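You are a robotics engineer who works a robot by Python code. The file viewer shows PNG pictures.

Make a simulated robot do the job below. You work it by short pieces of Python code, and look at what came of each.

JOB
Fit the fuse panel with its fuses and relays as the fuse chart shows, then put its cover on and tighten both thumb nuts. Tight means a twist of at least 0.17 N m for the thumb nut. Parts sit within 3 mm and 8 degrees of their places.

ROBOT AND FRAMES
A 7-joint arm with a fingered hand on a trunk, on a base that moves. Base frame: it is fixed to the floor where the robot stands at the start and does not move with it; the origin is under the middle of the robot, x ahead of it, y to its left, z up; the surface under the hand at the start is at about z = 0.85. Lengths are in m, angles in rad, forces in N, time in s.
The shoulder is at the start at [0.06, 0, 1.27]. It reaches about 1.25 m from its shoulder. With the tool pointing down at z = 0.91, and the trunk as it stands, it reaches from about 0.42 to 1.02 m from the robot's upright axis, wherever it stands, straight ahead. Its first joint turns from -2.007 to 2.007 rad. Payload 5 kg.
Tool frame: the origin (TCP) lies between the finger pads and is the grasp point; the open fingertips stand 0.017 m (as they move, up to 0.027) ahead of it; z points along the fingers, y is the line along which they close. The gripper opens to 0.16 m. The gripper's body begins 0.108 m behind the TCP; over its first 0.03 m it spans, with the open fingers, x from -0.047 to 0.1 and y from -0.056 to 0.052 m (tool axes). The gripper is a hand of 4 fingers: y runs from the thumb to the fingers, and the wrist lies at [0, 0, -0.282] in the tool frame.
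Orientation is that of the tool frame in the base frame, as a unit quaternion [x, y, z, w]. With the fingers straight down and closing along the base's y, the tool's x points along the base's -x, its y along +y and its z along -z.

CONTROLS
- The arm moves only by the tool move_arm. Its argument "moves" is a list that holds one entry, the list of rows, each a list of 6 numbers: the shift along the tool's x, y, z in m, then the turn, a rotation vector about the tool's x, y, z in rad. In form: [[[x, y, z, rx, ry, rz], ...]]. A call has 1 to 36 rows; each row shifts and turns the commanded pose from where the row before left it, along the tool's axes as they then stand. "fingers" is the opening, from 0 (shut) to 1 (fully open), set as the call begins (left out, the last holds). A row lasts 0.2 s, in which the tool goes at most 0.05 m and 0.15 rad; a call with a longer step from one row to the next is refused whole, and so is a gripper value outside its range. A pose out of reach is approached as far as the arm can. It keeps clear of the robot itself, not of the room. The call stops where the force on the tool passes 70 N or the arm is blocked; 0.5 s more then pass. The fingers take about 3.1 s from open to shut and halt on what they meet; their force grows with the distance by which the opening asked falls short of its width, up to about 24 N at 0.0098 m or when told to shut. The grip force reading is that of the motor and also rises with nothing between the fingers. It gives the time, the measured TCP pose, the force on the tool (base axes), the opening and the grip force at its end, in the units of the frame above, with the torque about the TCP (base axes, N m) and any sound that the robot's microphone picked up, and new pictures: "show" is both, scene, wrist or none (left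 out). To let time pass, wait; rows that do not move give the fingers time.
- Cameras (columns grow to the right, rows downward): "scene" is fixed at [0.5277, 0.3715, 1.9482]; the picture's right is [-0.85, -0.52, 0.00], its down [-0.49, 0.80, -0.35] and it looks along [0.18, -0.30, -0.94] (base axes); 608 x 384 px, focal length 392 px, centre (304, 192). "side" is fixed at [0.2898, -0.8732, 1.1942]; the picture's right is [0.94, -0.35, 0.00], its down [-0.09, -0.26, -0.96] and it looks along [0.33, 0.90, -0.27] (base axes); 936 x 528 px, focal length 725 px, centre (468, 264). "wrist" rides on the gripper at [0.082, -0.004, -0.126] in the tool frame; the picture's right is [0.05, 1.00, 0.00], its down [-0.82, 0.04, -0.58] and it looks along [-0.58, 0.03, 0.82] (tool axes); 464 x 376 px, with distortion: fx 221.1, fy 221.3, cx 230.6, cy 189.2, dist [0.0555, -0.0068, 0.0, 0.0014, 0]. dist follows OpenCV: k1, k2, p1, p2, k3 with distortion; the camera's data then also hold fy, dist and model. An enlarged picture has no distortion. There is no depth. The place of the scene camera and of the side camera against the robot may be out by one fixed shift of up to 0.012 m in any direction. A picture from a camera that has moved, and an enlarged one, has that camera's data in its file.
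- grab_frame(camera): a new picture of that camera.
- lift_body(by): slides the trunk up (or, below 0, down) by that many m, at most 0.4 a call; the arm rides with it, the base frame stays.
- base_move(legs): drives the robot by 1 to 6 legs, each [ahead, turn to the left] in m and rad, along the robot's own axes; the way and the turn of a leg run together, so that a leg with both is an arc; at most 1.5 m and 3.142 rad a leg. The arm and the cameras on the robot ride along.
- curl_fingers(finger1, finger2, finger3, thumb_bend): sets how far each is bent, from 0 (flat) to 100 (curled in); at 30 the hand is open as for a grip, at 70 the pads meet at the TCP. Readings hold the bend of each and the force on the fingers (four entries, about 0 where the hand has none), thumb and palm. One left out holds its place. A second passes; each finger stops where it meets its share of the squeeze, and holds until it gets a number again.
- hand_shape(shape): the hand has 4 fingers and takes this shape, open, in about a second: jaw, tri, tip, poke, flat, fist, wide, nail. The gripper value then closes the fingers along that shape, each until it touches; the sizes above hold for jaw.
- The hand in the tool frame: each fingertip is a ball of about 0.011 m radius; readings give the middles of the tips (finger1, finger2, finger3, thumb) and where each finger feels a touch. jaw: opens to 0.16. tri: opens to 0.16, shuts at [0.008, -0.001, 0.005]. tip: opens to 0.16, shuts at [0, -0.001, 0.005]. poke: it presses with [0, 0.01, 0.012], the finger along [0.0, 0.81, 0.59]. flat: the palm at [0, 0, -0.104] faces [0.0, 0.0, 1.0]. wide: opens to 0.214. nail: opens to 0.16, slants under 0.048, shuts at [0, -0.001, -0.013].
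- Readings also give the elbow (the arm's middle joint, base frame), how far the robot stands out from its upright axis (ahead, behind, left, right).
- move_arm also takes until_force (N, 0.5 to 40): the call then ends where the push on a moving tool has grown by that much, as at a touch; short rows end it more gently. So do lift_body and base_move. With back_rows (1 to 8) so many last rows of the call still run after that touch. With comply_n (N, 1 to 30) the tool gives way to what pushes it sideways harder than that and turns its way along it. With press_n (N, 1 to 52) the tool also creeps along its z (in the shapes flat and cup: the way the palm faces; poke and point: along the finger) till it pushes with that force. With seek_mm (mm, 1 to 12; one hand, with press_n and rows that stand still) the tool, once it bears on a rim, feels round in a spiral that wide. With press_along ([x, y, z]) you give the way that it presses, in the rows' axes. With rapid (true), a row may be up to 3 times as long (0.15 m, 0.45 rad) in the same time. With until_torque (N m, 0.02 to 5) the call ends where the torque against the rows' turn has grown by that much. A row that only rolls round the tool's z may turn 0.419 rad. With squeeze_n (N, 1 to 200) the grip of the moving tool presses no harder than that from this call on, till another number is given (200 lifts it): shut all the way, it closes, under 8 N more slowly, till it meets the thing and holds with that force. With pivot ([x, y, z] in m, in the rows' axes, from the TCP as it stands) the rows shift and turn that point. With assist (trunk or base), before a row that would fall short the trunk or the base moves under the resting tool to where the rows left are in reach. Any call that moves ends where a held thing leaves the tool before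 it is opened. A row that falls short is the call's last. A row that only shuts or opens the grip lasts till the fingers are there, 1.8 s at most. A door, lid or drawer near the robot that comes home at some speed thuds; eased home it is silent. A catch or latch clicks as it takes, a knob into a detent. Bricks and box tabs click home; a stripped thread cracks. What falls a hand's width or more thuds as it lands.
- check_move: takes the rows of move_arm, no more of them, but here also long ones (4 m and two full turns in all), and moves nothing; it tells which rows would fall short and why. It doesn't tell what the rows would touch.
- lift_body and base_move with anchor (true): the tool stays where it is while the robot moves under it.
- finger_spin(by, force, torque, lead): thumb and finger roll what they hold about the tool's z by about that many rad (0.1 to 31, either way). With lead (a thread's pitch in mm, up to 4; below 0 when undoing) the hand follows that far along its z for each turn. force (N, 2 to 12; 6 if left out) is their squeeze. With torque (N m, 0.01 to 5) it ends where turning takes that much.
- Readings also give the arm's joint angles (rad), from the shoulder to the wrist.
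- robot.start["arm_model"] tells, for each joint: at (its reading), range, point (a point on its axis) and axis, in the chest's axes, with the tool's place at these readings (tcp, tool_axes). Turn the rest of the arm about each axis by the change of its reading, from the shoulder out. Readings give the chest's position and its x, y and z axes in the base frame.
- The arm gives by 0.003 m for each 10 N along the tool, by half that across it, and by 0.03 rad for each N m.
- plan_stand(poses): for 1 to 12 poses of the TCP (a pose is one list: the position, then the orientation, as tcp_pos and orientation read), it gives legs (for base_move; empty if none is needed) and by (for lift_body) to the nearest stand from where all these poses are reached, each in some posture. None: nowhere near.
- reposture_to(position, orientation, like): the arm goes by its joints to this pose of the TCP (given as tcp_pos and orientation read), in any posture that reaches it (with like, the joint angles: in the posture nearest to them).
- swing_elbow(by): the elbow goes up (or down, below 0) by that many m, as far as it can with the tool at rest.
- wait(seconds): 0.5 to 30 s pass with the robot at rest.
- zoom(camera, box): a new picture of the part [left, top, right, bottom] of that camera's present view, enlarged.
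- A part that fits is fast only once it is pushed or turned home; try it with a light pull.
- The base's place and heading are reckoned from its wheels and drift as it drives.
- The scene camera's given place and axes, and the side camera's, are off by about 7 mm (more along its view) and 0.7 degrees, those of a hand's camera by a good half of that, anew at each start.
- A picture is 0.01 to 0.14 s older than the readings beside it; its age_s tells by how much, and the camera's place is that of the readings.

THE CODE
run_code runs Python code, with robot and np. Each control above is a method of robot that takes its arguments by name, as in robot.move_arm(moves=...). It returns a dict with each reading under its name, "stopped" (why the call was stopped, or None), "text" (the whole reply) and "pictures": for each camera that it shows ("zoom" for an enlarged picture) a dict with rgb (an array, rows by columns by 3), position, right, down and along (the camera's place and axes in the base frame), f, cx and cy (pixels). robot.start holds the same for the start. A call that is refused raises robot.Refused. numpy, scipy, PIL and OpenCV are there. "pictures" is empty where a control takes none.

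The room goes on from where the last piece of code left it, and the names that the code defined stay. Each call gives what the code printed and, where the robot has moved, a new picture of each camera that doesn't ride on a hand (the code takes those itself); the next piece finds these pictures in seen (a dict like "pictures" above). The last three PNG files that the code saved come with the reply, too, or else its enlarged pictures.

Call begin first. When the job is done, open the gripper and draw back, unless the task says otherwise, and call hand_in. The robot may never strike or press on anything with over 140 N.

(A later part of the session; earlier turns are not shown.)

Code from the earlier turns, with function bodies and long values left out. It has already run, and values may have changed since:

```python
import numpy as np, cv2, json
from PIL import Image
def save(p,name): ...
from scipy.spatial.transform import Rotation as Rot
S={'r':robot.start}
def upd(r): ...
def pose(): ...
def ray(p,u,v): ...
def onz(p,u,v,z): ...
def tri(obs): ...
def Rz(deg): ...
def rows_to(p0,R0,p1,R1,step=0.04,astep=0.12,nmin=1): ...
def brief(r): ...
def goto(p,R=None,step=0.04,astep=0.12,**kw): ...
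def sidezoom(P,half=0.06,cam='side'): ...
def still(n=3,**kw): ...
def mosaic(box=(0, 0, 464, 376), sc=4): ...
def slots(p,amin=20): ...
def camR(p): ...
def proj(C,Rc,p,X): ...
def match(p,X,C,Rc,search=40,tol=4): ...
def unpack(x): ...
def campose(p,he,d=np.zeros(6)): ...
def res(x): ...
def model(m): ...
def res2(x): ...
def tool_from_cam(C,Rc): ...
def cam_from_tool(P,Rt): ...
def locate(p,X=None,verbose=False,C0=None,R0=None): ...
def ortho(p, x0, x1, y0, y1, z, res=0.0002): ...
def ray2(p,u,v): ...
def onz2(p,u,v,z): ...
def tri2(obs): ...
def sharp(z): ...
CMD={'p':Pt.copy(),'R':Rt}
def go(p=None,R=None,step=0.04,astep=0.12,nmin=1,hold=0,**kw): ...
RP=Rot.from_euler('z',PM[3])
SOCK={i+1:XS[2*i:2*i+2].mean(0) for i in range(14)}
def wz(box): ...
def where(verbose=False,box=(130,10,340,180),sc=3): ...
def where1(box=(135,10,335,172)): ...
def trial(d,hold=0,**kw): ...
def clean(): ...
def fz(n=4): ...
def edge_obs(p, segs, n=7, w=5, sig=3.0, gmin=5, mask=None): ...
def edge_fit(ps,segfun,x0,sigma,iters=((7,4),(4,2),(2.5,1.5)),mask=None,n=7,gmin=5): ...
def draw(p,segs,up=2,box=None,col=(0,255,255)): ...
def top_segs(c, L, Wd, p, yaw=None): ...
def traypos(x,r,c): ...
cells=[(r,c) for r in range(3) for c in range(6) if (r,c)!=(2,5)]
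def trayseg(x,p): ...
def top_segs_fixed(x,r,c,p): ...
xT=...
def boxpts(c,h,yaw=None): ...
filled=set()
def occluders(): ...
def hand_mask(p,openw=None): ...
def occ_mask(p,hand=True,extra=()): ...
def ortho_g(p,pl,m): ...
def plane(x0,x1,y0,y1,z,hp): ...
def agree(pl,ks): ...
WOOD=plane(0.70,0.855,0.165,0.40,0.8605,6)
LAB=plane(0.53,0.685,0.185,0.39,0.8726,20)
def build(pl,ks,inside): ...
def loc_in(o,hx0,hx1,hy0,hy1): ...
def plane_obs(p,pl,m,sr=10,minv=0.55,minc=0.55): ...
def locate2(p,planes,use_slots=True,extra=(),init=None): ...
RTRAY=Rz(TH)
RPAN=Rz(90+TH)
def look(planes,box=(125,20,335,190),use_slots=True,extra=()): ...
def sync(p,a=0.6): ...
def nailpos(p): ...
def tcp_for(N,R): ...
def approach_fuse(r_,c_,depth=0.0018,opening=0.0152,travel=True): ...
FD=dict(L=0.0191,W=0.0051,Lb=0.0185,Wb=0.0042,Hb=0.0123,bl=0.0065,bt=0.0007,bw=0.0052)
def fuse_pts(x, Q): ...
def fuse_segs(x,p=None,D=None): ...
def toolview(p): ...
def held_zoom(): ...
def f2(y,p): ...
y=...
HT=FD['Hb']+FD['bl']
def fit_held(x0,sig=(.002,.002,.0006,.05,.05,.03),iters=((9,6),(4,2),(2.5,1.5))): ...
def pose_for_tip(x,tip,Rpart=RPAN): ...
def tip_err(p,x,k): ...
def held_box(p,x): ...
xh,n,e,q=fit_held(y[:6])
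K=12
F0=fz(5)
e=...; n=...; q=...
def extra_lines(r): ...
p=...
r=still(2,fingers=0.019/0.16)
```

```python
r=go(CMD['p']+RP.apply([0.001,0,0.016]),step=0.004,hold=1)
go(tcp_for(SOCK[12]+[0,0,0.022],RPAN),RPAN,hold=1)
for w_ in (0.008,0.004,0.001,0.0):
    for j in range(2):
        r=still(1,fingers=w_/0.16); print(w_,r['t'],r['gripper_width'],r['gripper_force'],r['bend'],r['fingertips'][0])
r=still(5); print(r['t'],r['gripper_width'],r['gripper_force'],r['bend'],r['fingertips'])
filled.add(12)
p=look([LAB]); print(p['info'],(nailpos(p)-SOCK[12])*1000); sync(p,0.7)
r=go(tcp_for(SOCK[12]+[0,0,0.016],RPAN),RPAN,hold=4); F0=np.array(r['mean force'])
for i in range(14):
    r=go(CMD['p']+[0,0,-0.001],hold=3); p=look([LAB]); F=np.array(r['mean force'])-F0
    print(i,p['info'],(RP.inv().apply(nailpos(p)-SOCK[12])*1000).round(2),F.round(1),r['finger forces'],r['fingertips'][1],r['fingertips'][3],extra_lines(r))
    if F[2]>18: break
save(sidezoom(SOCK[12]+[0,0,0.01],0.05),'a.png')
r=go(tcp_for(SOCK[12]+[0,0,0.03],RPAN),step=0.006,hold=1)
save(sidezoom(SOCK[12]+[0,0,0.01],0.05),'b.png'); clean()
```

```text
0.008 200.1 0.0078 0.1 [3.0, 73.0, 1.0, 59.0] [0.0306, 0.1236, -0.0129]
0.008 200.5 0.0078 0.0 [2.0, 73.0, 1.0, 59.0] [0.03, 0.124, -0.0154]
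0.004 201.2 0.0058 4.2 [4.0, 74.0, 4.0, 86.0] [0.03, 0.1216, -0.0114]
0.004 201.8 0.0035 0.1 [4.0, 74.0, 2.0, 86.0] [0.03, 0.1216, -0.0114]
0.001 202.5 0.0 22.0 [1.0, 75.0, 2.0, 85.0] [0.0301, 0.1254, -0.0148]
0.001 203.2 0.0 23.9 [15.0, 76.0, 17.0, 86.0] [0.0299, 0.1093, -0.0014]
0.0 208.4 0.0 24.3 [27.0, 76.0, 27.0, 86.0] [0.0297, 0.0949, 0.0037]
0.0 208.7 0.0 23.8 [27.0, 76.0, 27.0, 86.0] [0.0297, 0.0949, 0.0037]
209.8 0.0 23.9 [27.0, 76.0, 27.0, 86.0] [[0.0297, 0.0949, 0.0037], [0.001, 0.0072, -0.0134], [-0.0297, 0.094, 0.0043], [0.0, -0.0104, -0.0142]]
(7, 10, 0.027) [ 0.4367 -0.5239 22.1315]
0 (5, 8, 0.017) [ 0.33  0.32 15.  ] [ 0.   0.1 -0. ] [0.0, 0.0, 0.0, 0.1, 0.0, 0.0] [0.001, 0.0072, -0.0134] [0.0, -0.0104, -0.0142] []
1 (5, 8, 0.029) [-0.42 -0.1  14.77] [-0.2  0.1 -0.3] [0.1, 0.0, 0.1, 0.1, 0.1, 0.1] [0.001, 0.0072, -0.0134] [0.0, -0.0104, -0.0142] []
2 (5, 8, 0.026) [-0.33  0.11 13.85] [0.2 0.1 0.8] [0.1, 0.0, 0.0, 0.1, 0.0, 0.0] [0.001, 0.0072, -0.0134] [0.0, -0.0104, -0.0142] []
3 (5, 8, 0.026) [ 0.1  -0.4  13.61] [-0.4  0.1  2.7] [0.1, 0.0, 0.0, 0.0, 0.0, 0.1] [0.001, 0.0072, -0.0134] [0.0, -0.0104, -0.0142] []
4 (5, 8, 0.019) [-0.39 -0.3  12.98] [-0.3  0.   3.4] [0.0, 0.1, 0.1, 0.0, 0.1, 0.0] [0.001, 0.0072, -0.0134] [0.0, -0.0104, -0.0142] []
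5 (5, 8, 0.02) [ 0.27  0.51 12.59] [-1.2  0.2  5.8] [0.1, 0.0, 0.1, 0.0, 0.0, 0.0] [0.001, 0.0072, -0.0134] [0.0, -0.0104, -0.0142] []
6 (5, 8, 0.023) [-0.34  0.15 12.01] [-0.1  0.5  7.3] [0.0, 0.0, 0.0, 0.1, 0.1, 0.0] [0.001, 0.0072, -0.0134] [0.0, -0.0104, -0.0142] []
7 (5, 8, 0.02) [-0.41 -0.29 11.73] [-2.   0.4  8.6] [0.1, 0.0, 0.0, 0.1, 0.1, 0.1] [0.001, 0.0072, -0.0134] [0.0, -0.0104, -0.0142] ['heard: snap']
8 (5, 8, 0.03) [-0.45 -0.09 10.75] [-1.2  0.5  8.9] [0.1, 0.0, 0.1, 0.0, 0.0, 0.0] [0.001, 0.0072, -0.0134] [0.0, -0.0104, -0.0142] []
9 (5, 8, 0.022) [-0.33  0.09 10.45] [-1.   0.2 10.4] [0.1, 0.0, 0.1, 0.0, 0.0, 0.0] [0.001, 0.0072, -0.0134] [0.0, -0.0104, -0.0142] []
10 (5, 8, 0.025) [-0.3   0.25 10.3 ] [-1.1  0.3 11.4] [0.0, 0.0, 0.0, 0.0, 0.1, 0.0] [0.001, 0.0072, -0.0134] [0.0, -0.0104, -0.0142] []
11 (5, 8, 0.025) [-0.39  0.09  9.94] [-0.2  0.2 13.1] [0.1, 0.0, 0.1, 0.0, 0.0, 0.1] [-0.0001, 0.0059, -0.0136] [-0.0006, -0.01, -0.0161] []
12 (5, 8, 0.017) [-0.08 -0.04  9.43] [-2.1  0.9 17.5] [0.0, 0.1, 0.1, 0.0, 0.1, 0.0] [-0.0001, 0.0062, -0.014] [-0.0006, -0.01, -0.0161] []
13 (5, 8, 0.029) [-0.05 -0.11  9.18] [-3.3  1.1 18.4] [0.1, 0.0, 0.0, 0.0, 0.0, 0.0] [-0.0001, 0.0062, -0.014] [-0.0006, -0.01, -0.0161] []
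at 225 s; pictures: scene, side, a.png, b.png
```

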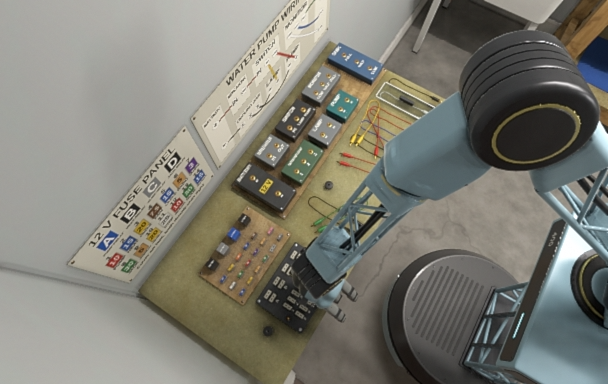

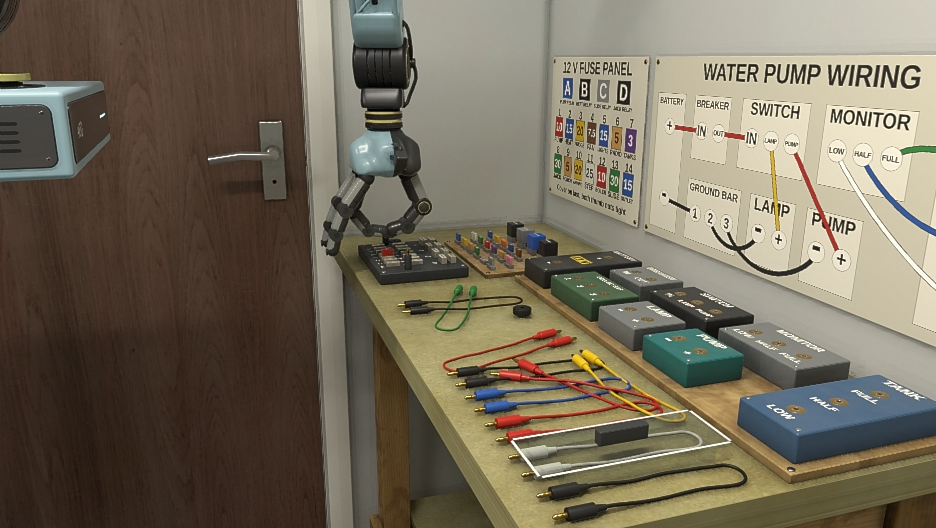

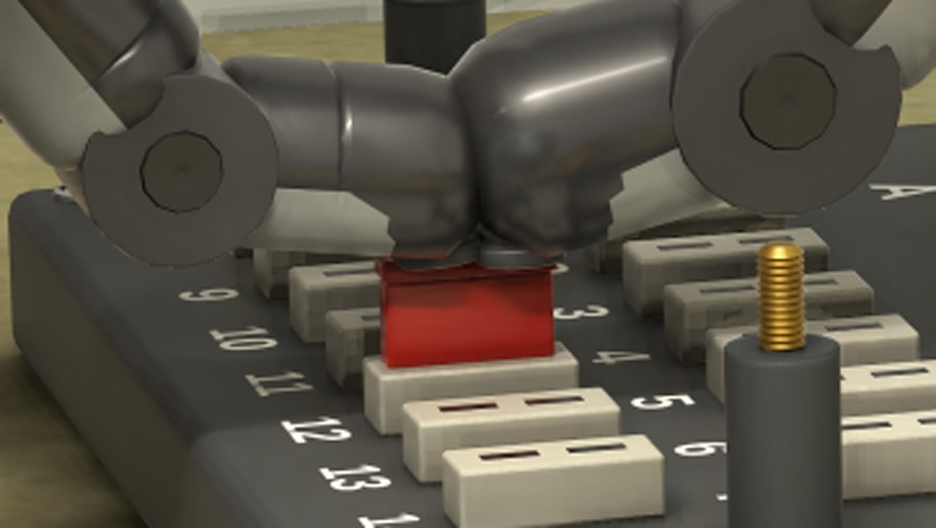

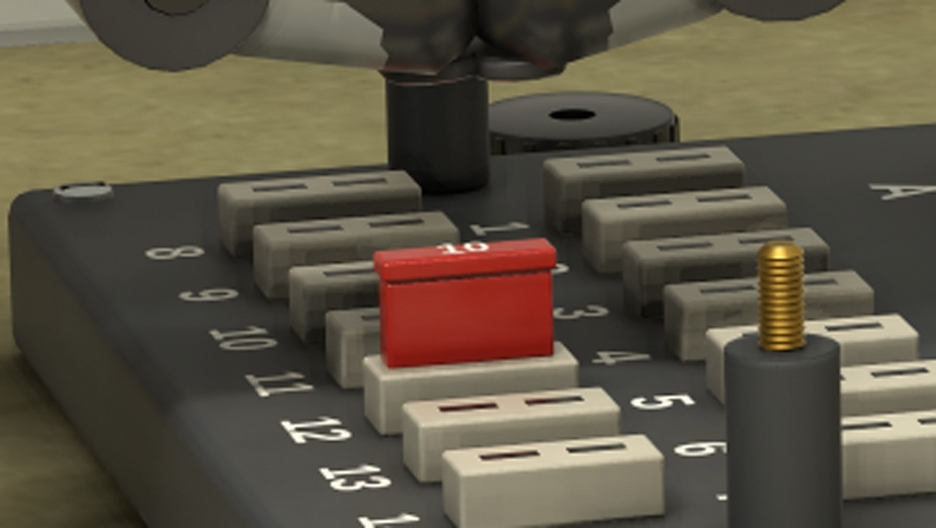

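```python
class Halt(Exception): pass
def chk(r):
    if r['stopped']: raise Halt(r['stopped'])
    return r
def grip(sq=14):
    r=still(1,fingers=0,squeeze_n=sq); a=(r['gripper_force'],r['bend'],r['gripper_width'])
    if r['gripper_force']<0.6*sq: r=still(1); a=a+(r['gripper_force'],r['bend'])
    r=upd(robot.curl_fingers(finger1=0,finger3=0)); print(' grip',a,'->',r['finger forces'],r['bend'],r['fingertips'][1],r['fingertips'][3])
    return r
def pick_fuse(r_,c_,depth=0.0018):
    p,ok=approach_fuse(r_,c_,depth=depth)
    if not ok: raise Halt('approach')
    d0=traypos(xT,r_,c_)-p['P']; x0=np.r_[p['Rt'].inv().apply(d0),0,0,0]
    r=grip(14)
    if min(r['finger forces'][1],r['finger forces'][4])<4: raise Halt('weak grip')
    r=chk(go(CMD['p']+[0,0,0.010],step=0.003,hold=1))
    r=chk(go(CMD['p']+[0,0,0.052],step=0.02))
    if min(r['finger forces'][1],r['finger forces'][4])<4: raise Halt('lost')
    return x0
def over_socket(K,x0):
    chk(go(tcp_for(SOCK[K]+[0,0,0.065],RPAN),RPAN,step=0.03,astep=0.13))
    chk(go(tcp_for(SOCK[K]+[0,0,0.029],RPAN),RPAN,step=0.015,hold=2))
    p=look([LAB],extra=held_box(None,x0)); sync(p,0.8)
    x,n,e,q=fit_held(x0,sig=(.002,.002,.0004,.05,.04,.03)); print(' held',p['info'],(x0[:3]*1000).round(2),(x*1000).round(2),n,round(e,3))
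    return x,n,e,q
def start_fuse(K,x,ht=None,want=0.0034,fmax=7.5):
    for i,h in enumerate((0.005,0.0018,0.0018,0.0018,0.0018,0.0018)):
        if i>1: go(*pose_for_tip(x,SOCK[K]+[0,0,0.0035]))
        chk(go(*pose_for_tip(x,SOCK[K]+[0,0,h]),step=0.005,hold=3)); p=look([LAB],extra=held_box(None,x)); te,re=tip_err(p,x,K)
        print(' align',p['info'],(te*1000).round(2),(re*1000).round(1)); sync(p,0.6 if i==0 else 0.45)
        if i>0 and np.abs(te[:2]).max()<0.0007: break
    F0=np.array(S['r']['mean force']) if te[2]>0.0005 else np.zeros(3)
    h=-0.0005; lat=np.zeros(3)
    for i in range(9):
        r=chk(go(*pose_for_tip(x,SOCK[K]+[0,0,h]),step=0.002,hold=3)); p=look([LAB],extra=held_box(None,x)); te,re=tip_err(p,x,K); F=np.array(r['mean force'])-F0
        print(' push',round(h*1000,1),(te*1000).round(2),F.round(1),r['finger forces'][1],r['finger forces'][4],extra_lines(r))
        if -te[2]>want or F[2]>fmax: break
        CMD['p'][:2]+=0.3*RP.apply(te)[:2]
        h-=0.0013
    return te,F
x0=pick_fuse(1,3); x,n,e,q=over_socket(7,x0)
Image.fromarray(draw(q,fuse_segs(x),up=2)).save('a.png'); save(sidezoom(SOCK[7]+[0,0,0.015],0.05),'b.png'); clean()
```

```text
hover (103, 0, 0.067) [-0.53 -1.19 12.49] 0.0143
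 near (93, 0, 0.068) [1.28 1.33 1.98]
 down (88, 0, 0.072) [-0.34  0.59  0.6 ] [-0.24, 0.3, 0.29] [0.1, 0.1, 0.1, 0.0, 0.1, 0.1]
 down (87, 0, 0.062) [ 0.14 -1.38  0.61] [-0.15, 0.42, 2.34] [0.0, 0.0, 0.0, 0.1, 2.5, 0.0]
 down (87, 0, 0.069) [-0.33 -0.05  0.39] [-0.3, -0.14, 3.84] [0.0, 0.1, 0.0, 0.0, 3.7, 0.0]
 grip (13.7, [6.0, 72.0, 7.0, 58.0], 0.0099) -> [0.1, 0.0, 0.1, 0.0, 0.0, 0.1] [1.0, 77.0, 1.0, 90.0] [-0.0003, 0.0062, -0.0175] [-0.0001, -0.0134, -0.0168]
Traceback (most recent call last):
  File "code33", line 42, in <module>
    x0=pick_fuse(1,3); x,n,e,q=over_socket(7,x0)
  File "code33", line 16, in pick_fuse
    if min(r['finger forces'][1],r['finger forces'][4])<4: raise Halt('weak grip')
                                                           ^^^^^^^^^^^^^^^^^^^^^^^
Halt: weak grip
at 238 s; pictures: scene, side, 610_zoom.png, 613_zoom.png, 616_zoom.png
```

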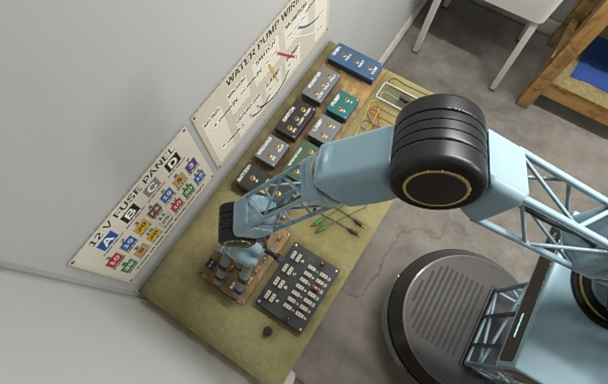

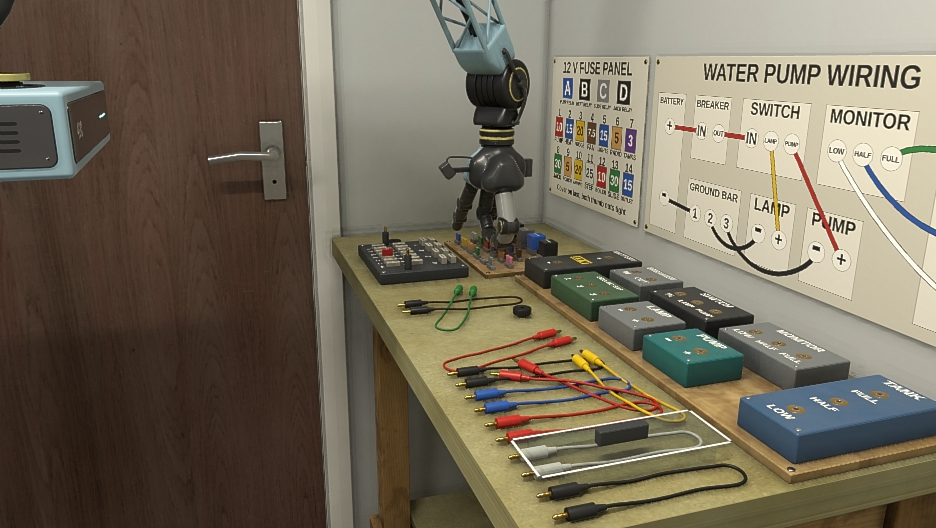

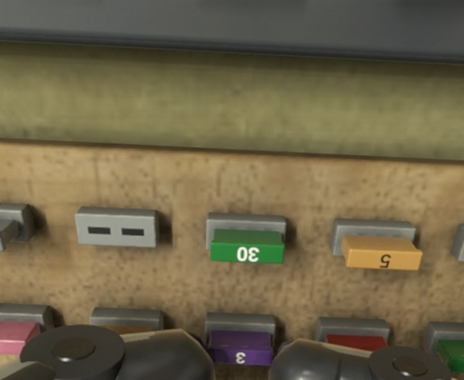

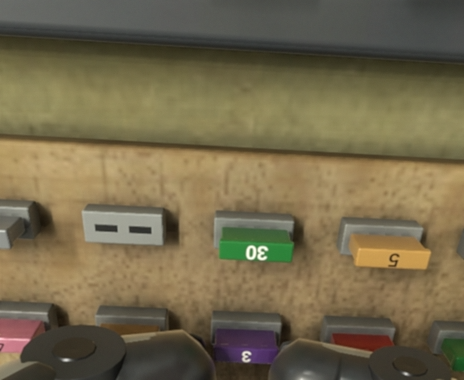

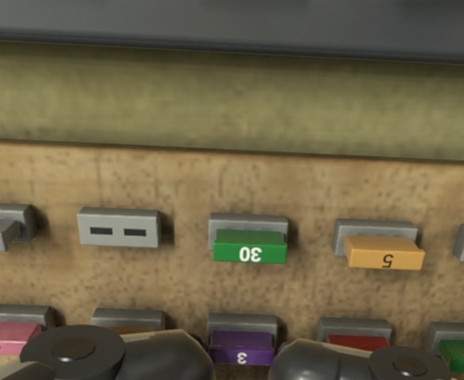

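```python
save(sidezoom(traypos(xT,1,3),0.06),'a.png')
r=go(CMD['p']+[0,0,0.02],step=0.005,hold=2); brief(r)
r=still(3,fingers=0.015/0.16); brief(r); print(r['bend'],r['fingertips'])
save(sidezoom(traypos(xT,1,3),0.06),'b.png'); save(mosaic(box=(150,90,310,200),sc=5),'c.png'); clean()
```

```text
t 239.2 pos [0.763, 0.2677, 0.8959] q [0.019, 1.0, -0.002, -0.004] F [-0.6, -0.4, -0.4] T [0.02, -0.01, 0.01] w 0.1275 gf 0.2 ff [0.0, 0.1, 0.0, 0.1, 0.1, 0.1] stop None
t 240.4 pos [0.7628, 0.2677, 0.8958] q [0.019, 1.0, -0.002, -0.004] F [0.0, 0.7, -0.1] T [0.01, -0.04, -0.01] w 0.014 gf 0.1 ff [0.0, 0.1, 0.1, 0.0, 0.0, 0.0] stop None
[1.0, 72.0, 1.0, 57.0] [[0.0299, 0.125, -0.0143], [0.0, 0.018, -0.0122], [-0.0301, 0.1256, -0.0153], [-0.0002, -0.0205, -0.0146]]
at 240 s; pictures: scene, side, a.png, b.png, c.png
```

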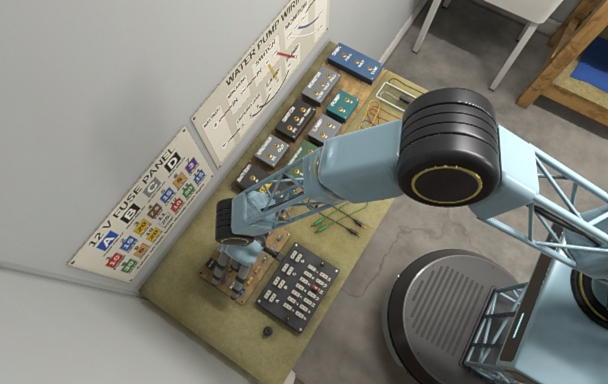

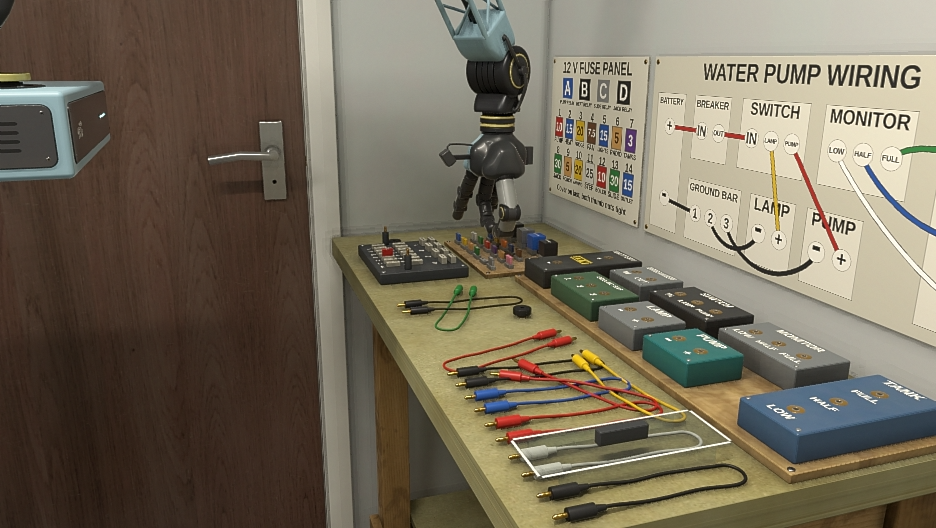

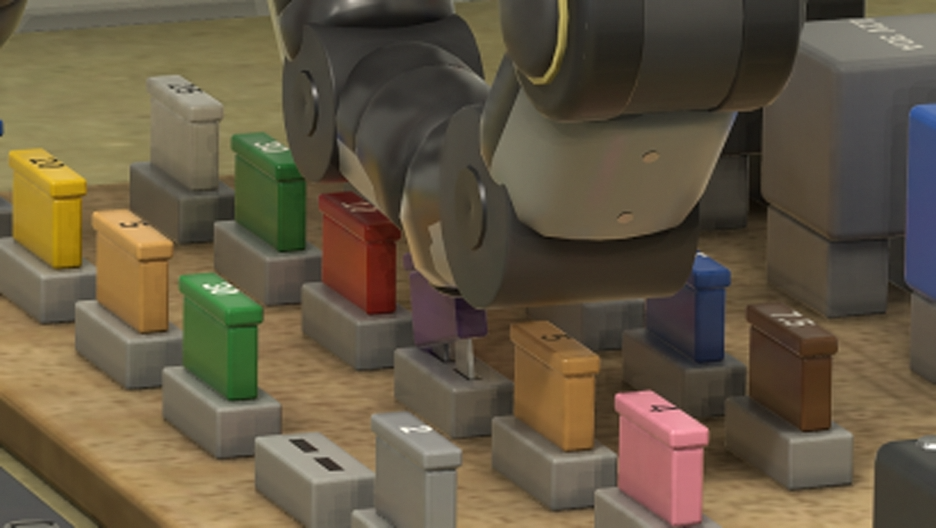

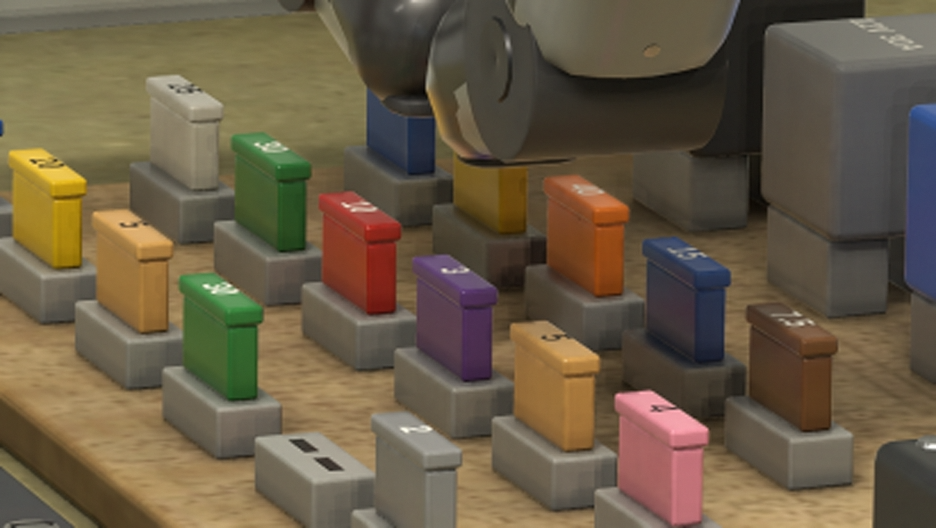

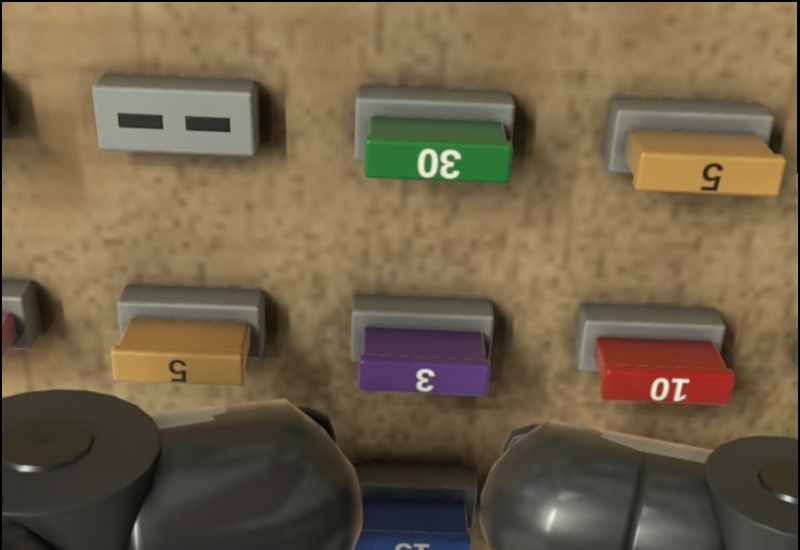

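```python
gone={(0,4)}
def present(r_,c_): return (r_,c_) in cells and (r_,c_) not in gone
def approach_fuse(r_,c_,opening=0.0158):
    top=traypos(xT,r_,c_); thumb=present(r_,c_+1); fing=present(r_,c_-1)
    tilt=0.0 if (thumb or not fing) else np.radians(3)
    R=RTRAY*Rot.from_rotvec([-tilt,0,0])
    assert R.apply([0,1,0])[2]>=-1e-9
    dmax=0.0034; dmin=0.0011 if thumb else 0.002
    if CMD['p'][2]<0.935 and np.linalg.norm(CMD['p'][:2]-top[:2])>0.045: chk(go([*CMD['p'][:2],0.94]))
    if np.linalg.norm(CMD['p'][:2]-top[:2])>0.045: chk(go(tcp_for(top+[0,0,0.06],R),R,astep=0.14,fingers=opening/0.16,squeeze_n=200))
    chk(go(tcp_for(top+[0,0,0.012],R),R,step=0.02,hold=3,fingers=opening/0.16,squeeze_n=200)); F0=np.array(S['r']['mean force'])
    p=look([WOOD]); print(' hover',p['info'],((nailpos(p)-top)*1000).round(2),S['r']['gripper_width']); sync(p,0.8)
    for attempt in range(4):
        chk(go(tcp_for(top+[0,0,0.0025],R),R,step=0.01,hold=1))
        p=look([WOOD]); print(' near',p['info'],((nailpos(p)-top)*1000).round(2)); sync(p,0.5)
        d=0.0013 if thumb else 0.002
        for i in range(5):
            r=chk(go(tcp_for(top-[0,0,d],R),R,step=0.004,hold=3)); p=look([WOOD]); e=nailpos(p)-top; Fz=r['mean force'][2]-F0[2]
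            print(' down',(e*1000).round(2),round(Fz,1),r['finger forces'])
            if Fz>1.3 or -e[2]>dmax-0.0005: break
            CMD['p'][:2]+=0.3*e[:2]; d+=0.001
        if -e[2]>dmin and abs(e[1])<0.0012 and abs(e[0])<0.0015 and Fz<6: return p,True
        CMD['p'][:2]+=0.4*e[:2]
    return p,False
def grip(sq=6):
    log=[]
    for j in range(4):
        r=still(1,fingers=0,squeeze_n=sq); log.append((r['t'],r['gripper_force'],r['bend'],r['gripper_width']))
        if r['gripper_force']>0.6*sq: break
    r=upd(robot.curl_fingers(finger1=0,finger3=0)); print(' grip',log,'->',r['finger forces'],r['bend'],r['fingertips'][1],r['fingertips'][3])
    return r
def holding(r): return min(r['finger forces'][1],r['finger forces'][4])>2.5 and 0.030<r['fingertips'][1][1]-r['fingertips'][3][1]
def pick_fuse(r_,c_,sq=6):
    p,ok=approach_fuse(r_,c_)
    if not ok: raise Halt('approach')
    r=grip(sq)
    if not holding(r): raise Halt('weak grip')
    p=look([WOOD]); x0=np.r_[p['Rt'].inv().apply(traypos(xT,r_,c_)-p['P']),(p['Rt'].inv()*RTRAY).as_rotvec()]
    r=chk(go(CMD['p']+[0,0,0.004],step=0.002,hold=4))
    if not holding(r): raise Halt('weak grip 2')
    x,n,e,q=fit_held(x0,sig=(.002,.002,.0004,.05,.04,.03),iters=((6,4),(3,2))); print(' lifted',(x0*1000).round(1),((x-x0)*1000).round(1),r['finger forces'])
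    if abs(x[3]-x0[3])>0.09: raise Halt('fuse tilted')
    r=chk(go(CMD['p']+[0,0,0.008],step=0.003))
    r=chk(go(CMD['p']+[0,0,0.052],step=0.02))
    gone.add((r_,c_))
    if not holding(r): raise Halt('lost')
    return x0
x0=pick_fuse(1,4); x,n,e,q=over_socket(6,x0)
Image.fromarray(draw(q,fuse_segs(x),up=2)).save('a.png'); save(sidezoom(SOCK[6]+[0,0,0.015],0.05),'b.png'); clean()
```

```text
hover (97, 0, 0.079) [ 1.24  1.85 11.48] 0.0156
 near (84, 0, 0.071) [ 0.8  -1.37  2.47]
 down [-0.62 -0.52 -0.65] 0.2 [0.1, 0.0, 0.1, 0.0, 0.1, 0.0]
 down [-0.54 -0.42 -1.07] 2.0 [0.0, 0.0, 0.0, 0.0, 1.9, 0.0]
 near (82, 0, 0.078) [-0.62 -0.33  2.63]
 down [-0.59  0.19 -0.49] 1.3 [0.1, 0.0, 0.0, 0.0, 0.0, 0.0]
 down [-0.49  0.34 -1.27] 2.2 [0.0, 0.1, 0.0, 0.1, 1.8, 0.0]
 grip [(247.6, 6.2, [8.0, 72.0, 7.0, 58.0], 0.0111)] -> [0.0, 5.6, 0.0, 0.0, 6.0, 0.0] [1.0, 72.0, 1.0, 58.0] [0.0001, 0.0157, -0.0121] [-0.0004, -0.0191, -0.0143]
 lifted [ 0.7 -0.  -4.3  1.8 -5.2 -1.8] [ -0.2  -0.1  -0.2  -2.3  10.  -22.6] [0.1, 5.1, 0.2, 0.0, 5.0, 0.1]
 held (5, 12, 0.022) [ 0.73 -0.04 -4.34] [  0.37  -0.03  -4.14  -0.38 -42.11   4.25] 50 0.144
at 257 s; pictures: scene, side, a.png, b.png
```

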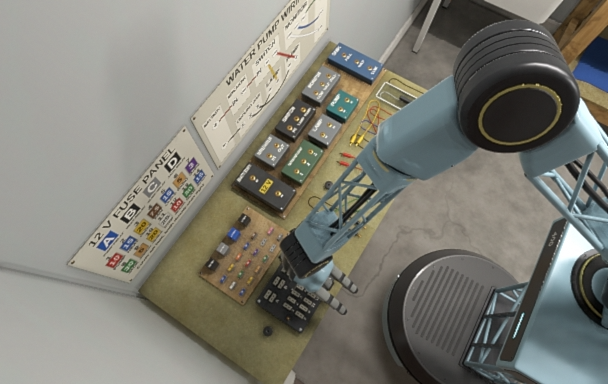

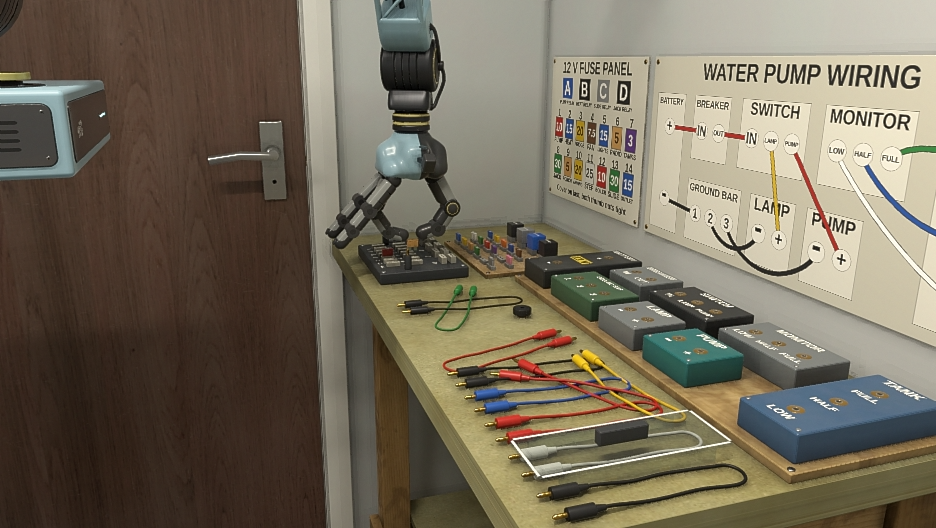

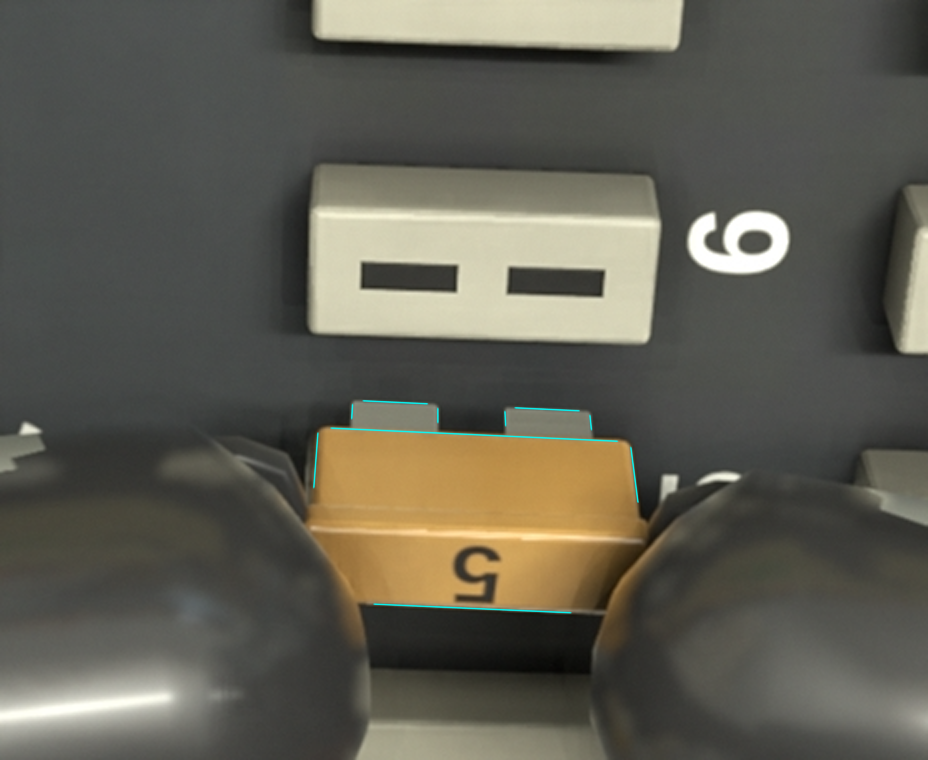

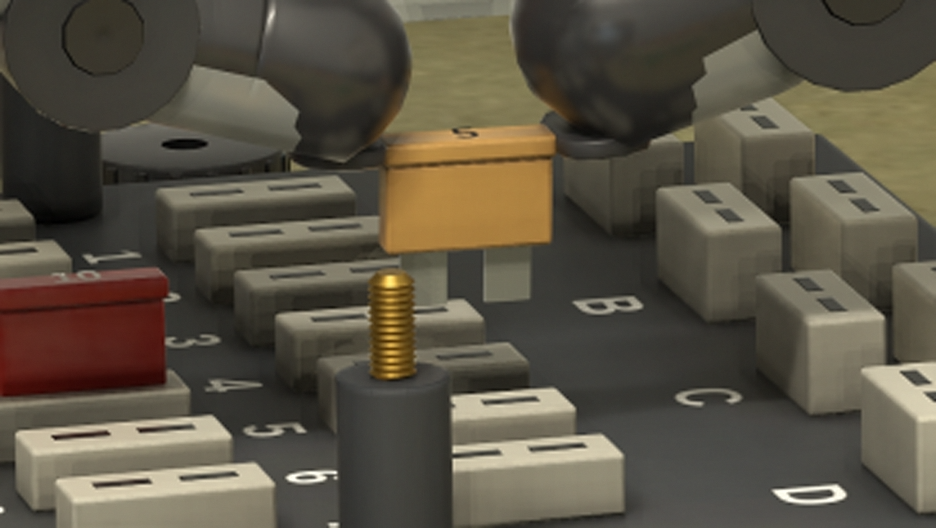

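```python
x,n,e,q=fit_held(x,sig=(.002,.002,.0004,.05,.04,.03),iters=((4,2),(2.5,1.5))); print(x*1000,n,e)
te,F=start_fuse(6,x,want=0.0029,fmax=4.5)
q=held_zoom(); Image.fromarray(draw(q,fuse_segs(x),up=2)).save('a.png'); save(sidezoom(SOCK[6]+[0,0,0.01],0.05),'b.png'); clean()
```

```text
[  0.3108  -0.0065  -4.047    1.5064 -41.5269   4.9244] 50 0.18081123962520518
 align (4, 12, 0.028) [-0.95 -0.08  5.9 ] [ 4.5 -4.9 -6.1]
 align (4, 10, 0.026) [-0.07  0.51  1.66] [-3.4  0.7  2.3]
 push -0.5 [ 0.45 -1.28  0.42] [-0.7  0.4 -0.2] 5.1 5.1 []
 push -1.8 [ 0.45 -1.26  0.42] [-0.6  0.6 -0.8] 5.1 5.0 []
 push -3.1 [ 0.45 -1.05 -0.71] [-0.  -0.   1.3] 5.4 5.2 []
 push -4.4 [ 0.   -0.02 -2.42] [0.2 0.3 1.5] 5.7 6.4 []
 push -5.7 [ 0.04  0.08 -2.62] [-0.1  0.1  2.4] 6.0 6.2 []
 push -7.0 [-0.37 -0.1  -3.98] [0.6 0.7 5. ] 6.7 8.9 []
at 264 s; pictures: scene, side, a.png, b.png
```

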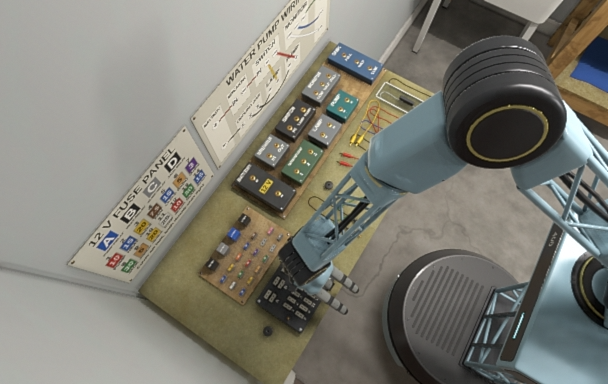

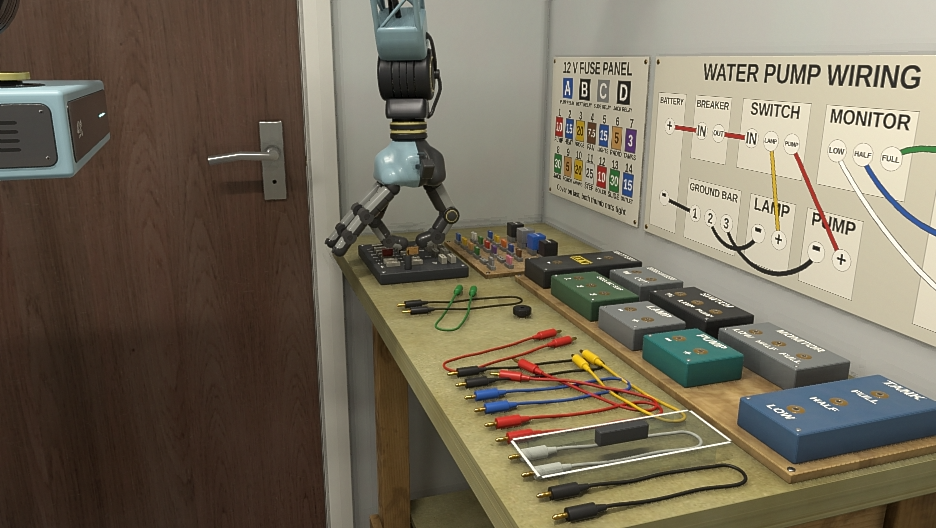

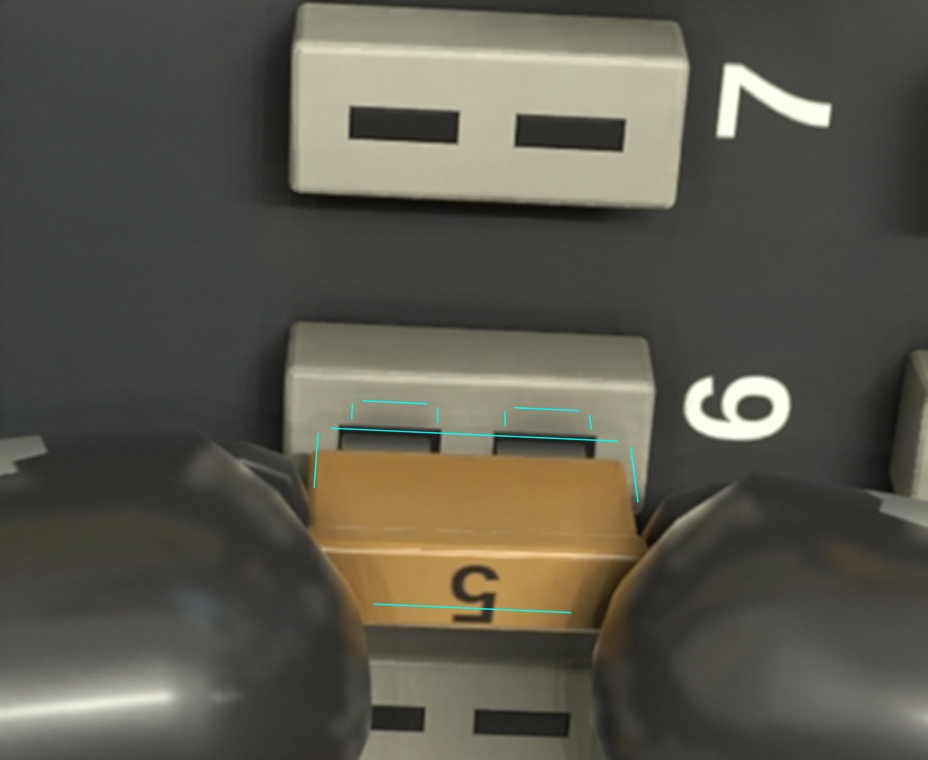

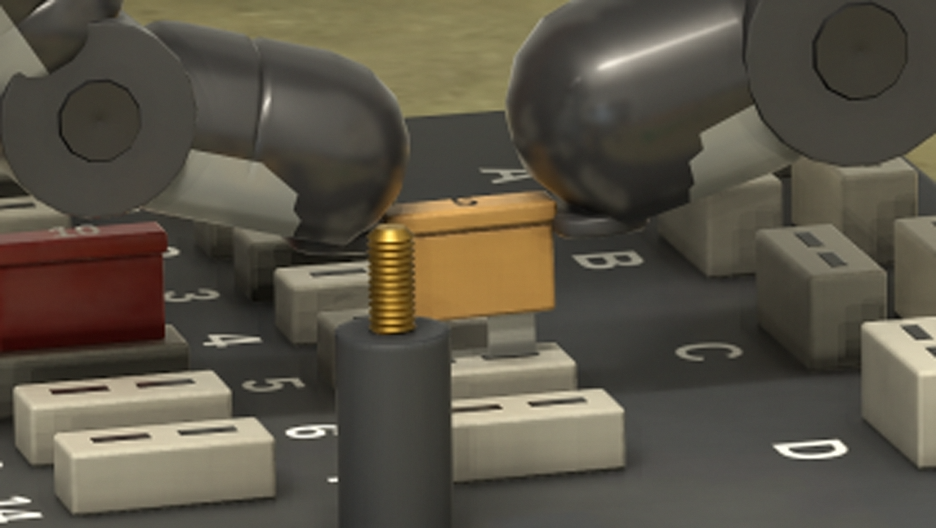

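```python
def body_segs(x,p=None): 
    s=fuse_segs(x); return [s[i] for i in (0,1,2,6)]
def refit_slip(x,xprev):
    q=held_zoom(); best=None
    for dz in (0,-0.0012,-0.0024):
        xs=np.array(xprev); xs[2]+=dz; xs[0]=x[0]
        y,n,e=edge_fit([q],body_segs,xs,[.0002,.001,.002,.05,.02,.02],iters=((5,3),(2.5,1.5)),n=10,gmin=6)
        ob=edge_obs(q,body_segs(y)[:2],n=10,w=1.5,sig=1); sc=sum(min(o[4],25) for o in ob)
        if best is None or sc>best[0]*1.1: best=(sc,y)
    return best[1],q
def push_in(K,x,xs,F0=np.zeros(3),want=0.003,fmax=7.5,nmax=10,step=0.0013):
    for i in range(nmax):
        r=chk(go(CMD['p']+[0,0,-step],hold=3)); p=look([LAB],extra=held_box(None,xs)); F=np.array(r['mean force'])-F0
        if F[2]>1 or i>1: xs,q=refit_slip(x,xs)
        te,re=tip_err(p,xs,K)
        print(' push',(te*1000).round(2),(re*1000).round(0),'slip',round((xs[2]-x[2])*1000,1),F.round(1),r['finger forces'][1],r['finger forces'][4],extra_lines(r))
        if -te[2]>want or F[2]>fmax: break
        CMD['p'][:2]+=0.3*RP.apply(te)[:2]
    return te,F,xs
def release(K,F=None):
    if F is not None and F[2]>2: chk(go(CMD['p']+[0,0,0.0003*F[2]]))
    r=chk(still(2,fingers=0.018/0.16,squeeze_n=200))
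    r=chk(go(CMD['p']+[0,0,0.014],step=0.004)); filled.add(K)
def press(K,top=0.0123,hover=0.022,fmax=13):
    chk(go(tcp_for(SOCK[K]+[0,0,hover],RPAN),RPAN))
    r=still(2,fingers=0,squeeze_n=200); r=still(3)
    r=upd(robot.curl_fingers(finger1=0,finger3=0)) if False else r
    p=look([LAB]); sync(p,0.7)
    r=chk(go(tcp_for(SOCK[K]+[0,0,hover-0.003],RPAN),RPAN,hold=3)); F0=np.array(r['mean force']); p=look([LAB]); sync(p,0.4); heard=[]
    chk(go(tcp_for(SOCK[K]+[0,0,hover-0.004],RPAN),RPAN))
    for i in range(16):
        r=chk(go(CMD['p']+[0,0,-0.0015],hold=2)); F=np.array(r['mean force'])-F0; heard+=extra_lines(r)
        if F[2]>fmax: break
    p=look([LAB]); print(' press',i,(RP.inv().apply(nailpos(p)-SOCK[K])*1000).round(2),F.round(1),heard)
    chk(go(tcp_for(SOCK[K]+[0,0,hover+0.012],RPAN),step=0.008))
    return heard
xs,q=refit_slip(x,x); print((xs-x)*1000)
te,F,xs=push_in(6,x,xs)
q=held_zoom(); Image.fromarray(draw(q,body_segs(xs),up=2)).save('a.png')
if -te[2]>0.0025:
    release(6,F); save(sidezoom(SOCK[6]+[0,0,0.01],0.05),'b.png'); press(6); save(sidezoom(SOCK[6]+[0,0,0.01],0.05),'c.png')
clean()
```

```text
[  0.0575   0.2103  -2.0296  21.1306 -16.1798   1.7125]
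 push [ 0.45  0.56 -3.08] [34.  6. 25.] slip -1.6 [0.4 0.2 6.6] 7.6 8.2 []
 press 8 [-0.2  -0.12  9.56] [ 0.  -1.1 13.2] ['heard: snap']
at 281 s; pictures: scene, side, a.png, b.png, c.png
```

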